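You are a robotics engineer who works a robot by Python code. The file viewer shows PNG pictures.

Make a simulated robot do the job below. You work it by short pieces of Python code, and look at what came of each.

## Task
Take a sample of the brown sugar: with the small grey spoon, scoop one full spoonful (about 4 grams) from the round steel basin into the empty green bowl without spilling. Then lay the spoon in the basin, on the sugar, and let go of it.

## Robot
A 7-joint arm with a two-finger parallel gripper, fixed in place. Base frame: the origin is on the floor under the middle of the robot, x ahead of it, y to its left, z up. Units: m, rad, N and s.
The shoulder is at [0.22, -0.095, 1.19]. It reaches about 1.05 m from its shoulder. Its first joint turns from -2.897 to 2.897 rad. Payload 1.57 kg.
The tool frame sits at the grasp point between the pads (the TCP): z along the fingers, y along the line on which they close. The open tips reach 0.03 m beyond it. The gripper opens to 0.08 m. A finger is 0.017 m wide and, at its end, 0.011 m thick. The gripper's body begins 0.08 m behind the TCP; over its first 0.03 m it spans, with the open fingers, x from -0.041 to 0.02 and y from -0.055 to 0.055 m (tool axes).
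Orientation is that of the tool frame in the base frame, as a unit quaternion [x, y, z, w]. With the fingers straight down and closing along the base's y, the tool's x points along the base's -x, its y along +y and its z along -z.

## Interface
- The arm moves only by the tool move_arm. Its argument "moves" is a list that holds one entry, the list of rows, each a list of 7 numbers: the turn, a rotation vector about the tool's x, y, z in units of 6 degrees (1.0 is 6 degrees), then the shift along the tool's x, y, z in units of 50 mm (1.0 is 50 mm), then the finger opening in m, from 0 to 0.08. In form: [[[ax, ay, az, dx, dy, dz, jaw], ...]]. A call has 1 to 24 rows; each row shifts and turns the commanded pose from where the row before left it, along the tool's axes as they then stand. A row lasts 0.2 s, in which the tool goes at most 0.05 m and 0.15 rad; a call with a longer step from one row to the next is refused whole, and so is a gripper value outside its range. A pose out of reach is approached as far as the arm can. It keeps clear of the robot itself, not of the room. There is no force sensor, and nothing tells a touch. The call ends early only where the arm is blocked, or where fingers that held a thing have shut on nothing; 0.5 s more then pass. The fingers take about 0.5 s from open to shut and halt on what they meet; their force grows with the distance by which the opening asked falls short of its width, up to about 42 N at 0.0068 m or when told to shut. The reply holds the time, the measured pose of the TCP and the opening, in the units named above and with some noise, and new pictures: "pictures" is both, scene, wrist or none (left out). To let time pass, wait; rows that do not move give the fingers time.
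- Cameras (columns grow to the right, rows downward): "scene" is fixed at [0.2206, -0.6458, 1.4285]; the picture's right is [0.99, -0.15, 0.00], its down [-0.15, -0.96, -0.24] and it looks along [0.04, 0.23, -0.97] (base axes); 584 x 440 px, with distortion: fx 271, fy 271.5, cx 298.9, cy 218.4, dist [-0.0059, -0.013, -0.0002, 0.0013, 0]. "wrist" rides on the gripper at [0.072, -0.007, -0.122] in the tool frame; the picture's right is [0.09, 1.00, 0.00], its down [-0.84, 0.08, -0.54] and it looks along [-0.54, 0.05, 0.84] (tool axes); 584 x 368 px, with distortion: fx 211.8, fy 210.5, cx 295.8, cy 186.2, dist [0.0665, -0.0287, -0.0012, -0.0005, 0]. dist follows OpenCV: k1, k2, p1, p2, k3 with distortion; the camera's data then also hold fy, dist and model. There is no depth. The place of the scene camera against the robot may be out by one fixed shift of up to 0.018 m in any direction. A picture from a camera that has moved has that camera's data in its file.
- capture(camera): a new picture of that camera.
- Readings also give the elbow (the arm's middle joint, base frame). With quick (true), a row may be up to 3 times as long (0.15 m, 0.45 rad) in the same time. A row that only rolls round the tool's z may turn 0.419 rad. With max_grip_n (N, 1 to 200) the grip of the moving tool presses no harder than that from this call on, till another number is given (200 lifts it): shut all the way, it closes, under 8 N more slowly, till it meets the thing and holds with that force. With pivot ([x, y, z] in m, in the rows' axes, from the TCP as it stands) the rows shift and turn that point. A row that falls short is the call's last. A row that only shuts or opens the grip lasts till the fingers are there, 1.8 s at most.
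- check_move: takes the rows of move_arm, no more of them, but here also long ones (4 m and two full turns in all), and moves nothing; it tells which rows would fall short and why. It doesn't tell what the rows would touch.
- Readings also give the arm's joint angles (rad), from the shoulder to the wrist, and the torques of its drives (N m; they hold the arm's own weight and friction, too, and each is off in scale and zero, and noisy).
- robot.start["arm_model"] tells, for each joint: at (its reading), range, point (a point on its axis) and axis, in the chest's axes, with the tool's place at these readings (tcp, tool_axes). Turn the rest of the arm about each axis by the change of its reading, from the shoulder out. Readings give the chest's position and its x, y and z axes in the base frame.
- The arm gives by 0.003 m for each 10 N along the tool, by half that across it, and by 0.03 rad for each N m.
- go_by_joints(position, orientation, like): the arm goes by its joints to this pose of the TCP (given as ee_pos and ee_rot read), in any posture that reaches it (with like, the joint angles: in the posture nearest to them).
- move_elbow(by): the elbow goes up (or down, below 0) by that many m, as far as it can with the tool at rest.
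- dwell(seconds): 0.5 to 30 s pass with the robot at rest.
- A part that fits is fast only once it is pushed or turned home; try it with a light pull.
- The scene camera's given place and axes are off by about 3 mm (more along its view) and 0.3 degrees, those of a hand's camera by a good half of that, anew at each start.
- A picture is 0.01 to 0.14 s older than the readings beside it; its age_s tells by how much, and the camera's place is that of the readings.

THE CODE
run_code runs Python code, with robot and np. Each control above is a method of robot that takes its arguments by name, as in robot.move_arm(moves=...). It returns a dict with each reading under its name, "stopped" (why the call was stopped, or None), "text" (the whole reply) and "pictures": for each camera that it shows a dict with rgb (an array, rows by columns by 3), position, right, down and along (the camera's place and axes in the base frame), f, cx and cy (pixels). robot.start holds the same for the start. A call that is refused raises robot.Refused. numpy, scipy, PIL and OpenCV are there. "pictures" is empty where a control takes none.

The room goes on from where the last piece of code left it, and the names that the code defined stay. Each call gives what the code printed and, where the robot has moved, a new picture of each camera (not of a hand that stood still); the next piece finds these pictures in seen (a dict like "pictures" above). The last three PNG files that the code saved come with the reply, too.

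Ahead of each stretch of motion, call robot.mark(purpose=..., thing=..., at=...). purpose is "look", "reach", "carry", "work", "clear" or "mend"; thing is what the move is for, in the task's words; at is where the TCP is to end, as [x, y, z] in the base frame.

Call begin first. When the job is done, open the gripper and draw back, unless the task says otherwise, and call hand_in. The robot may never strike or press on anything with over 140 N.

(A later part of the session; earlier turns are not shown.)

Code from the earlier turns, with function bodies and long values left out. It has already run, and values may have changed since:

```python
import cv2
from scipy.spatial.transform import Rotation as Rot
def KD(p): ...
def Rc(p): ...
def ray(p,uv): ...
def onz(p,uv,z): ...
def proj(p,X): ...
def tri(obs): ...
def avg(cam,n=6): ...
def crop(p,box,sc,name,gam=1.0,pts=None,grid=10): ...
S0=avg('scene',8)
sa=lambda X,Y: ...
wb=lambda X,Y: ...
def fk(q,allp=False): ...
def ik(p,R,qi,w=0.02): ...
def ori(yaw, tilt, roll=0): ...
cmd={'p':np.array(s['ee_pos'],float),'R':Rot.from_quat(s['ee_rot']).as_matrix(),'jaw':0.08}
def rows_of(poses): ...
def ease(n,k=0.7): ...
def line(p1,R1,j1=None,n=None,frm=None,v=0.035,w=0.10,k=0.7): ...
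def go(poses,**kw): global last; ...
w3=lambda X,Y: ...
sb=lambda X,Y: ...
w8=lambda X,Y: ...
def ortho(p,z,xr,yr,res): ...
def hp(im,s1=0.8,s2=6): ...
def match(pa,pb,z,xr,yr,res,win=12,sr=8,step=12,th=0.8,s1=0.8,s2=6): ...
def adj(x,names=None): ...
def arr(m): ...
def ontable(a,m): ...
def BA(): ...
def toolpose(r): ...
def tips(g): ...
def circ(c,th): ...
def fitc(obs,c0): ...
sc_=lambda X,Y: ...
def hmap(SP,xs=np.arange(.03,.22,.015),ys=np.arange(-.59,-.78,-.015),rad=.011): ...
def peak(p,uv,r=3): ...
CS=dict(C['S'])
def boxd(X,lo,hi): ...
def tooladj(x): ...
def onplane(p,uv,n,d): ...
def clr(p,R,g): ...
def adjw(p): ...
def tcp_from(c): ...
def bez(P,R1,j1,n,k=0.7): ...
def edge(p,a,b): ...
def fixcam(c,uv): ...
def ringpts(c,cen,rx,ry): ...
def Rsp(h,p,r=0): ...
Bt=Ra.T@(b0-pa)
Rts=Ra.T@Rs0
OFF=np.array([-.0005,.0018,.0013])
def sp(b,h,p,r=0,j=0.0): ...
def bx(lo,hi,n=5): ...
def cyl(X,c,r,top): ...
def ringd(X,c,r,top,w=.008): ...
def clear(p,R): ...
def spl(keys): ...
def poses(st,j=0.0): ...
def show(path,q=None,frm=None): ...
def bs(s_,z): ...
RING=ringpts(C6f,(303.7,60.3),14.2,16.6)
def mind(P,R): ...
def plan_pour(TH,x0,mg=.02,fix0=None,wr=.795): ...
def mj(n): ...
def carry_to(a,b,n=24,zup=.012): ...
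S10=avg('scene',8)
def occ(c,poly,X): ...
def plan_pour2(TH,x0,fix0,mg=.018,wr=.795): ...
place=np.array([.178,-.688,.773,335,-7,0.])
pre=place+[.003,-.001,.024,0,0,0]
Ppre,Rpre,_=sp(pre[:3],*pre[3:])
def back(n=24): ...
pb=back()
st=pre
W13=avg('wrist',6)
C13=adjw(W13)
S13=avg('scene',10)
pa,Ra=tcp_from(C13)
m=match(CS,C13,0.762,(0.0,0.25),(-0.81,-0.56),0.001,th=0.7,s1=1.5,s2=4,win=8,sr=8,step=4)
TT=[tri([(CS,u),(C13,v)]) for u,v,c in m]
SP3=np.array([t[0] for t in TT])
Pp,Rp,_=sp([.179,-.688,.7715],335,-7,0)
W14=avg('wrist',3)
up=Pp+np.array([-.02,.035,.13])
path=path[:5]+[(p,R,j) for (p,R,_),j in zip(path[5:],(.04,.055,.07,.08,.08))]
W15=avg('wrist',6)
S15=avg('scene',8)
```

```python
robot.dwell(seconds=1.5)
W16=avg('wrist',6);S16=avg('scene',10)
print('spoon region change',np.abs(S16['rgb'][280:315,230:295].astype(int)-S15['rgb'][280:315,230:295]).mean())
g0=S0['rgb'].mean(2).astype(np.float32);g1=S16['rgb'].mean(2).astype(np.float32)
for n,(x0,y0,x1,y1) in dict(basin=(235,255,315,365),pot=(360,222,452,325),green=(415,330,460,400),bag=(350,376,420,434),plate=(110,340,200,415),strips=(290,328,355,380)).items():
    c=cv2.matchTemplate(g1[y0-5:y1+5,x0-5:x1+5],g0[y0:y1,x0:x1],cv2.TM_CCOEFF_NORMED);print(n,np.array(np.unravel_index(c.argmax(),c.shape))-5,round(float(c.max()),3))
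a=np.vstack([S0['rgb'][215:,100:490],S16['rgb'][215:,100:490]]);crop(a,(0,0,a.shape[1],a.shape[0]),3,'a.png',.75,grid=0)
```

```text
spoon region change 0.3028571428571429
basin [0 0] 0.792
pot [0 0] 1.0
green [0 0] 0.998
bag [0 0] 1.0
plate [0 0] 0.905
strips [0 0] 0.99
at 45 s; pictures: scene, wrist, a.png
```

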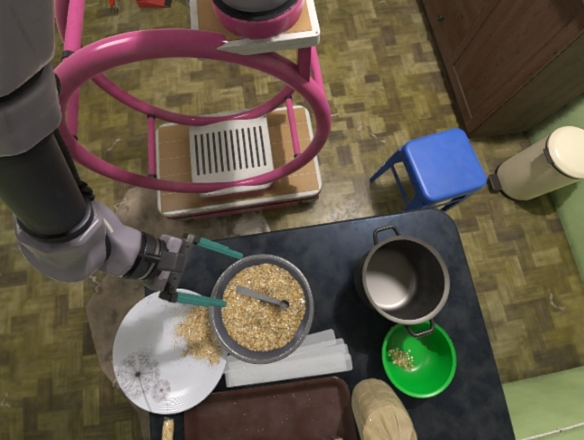

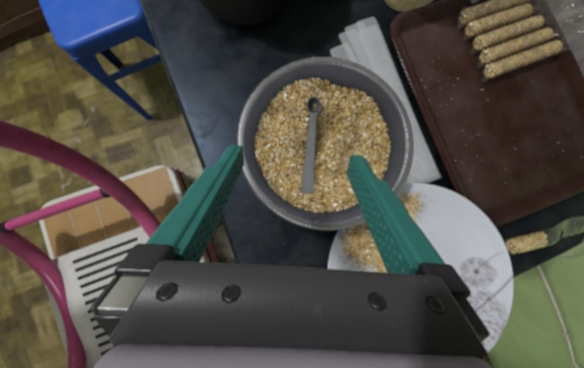

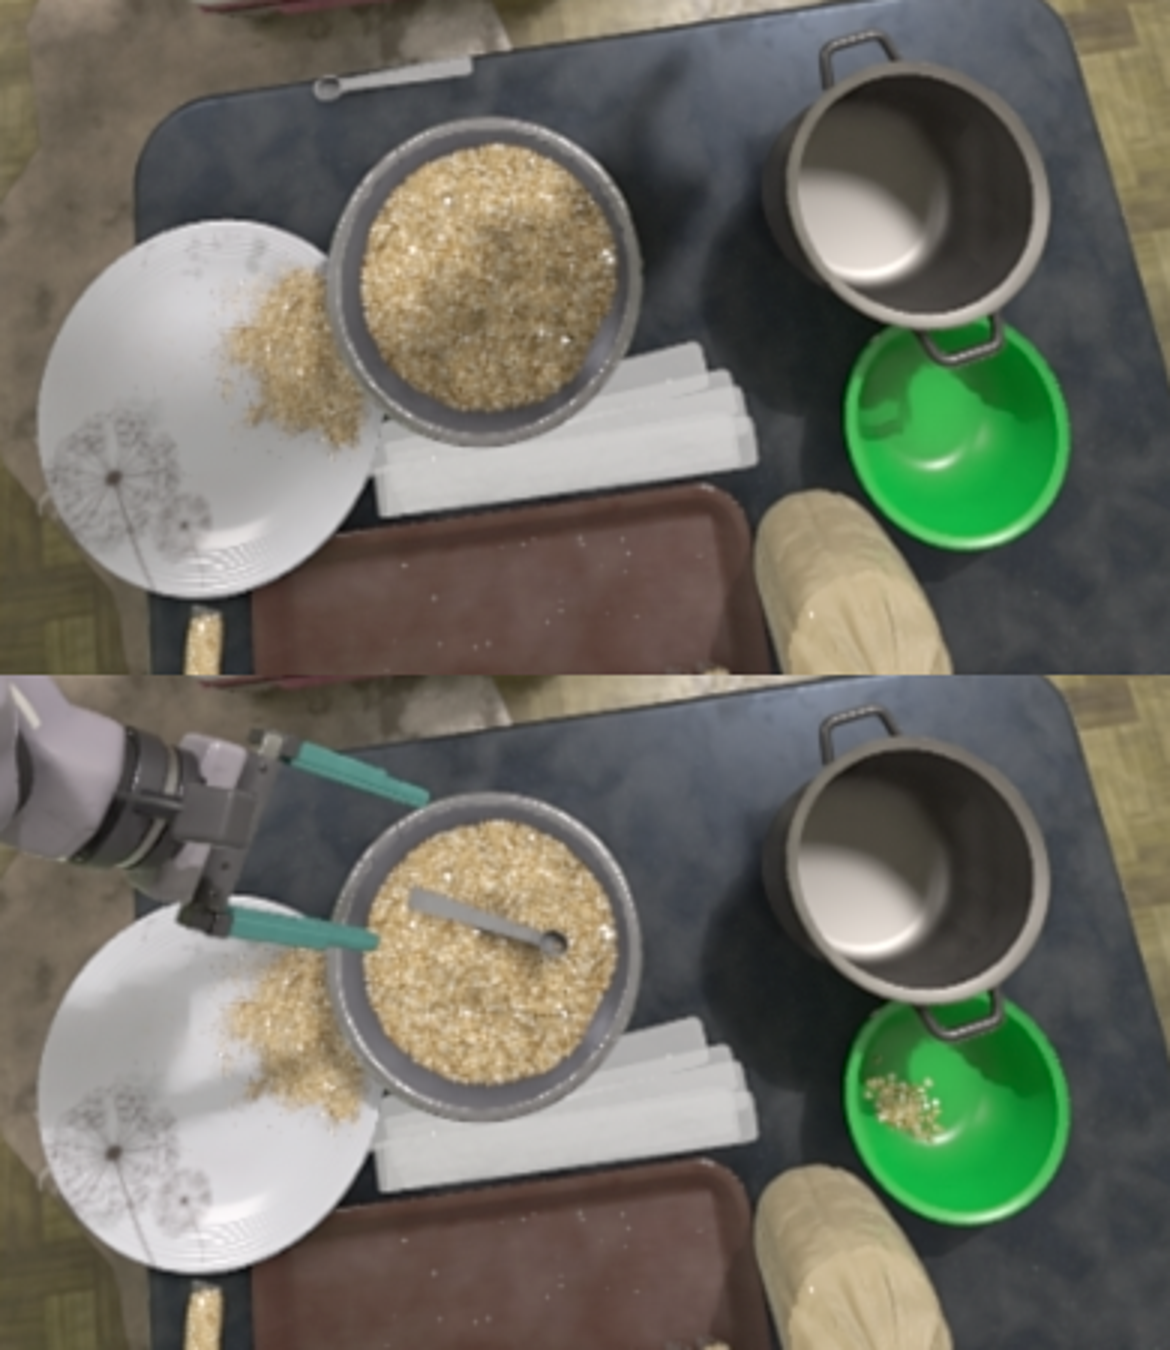

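Request:
hand_in()

```text
Handed in.
```

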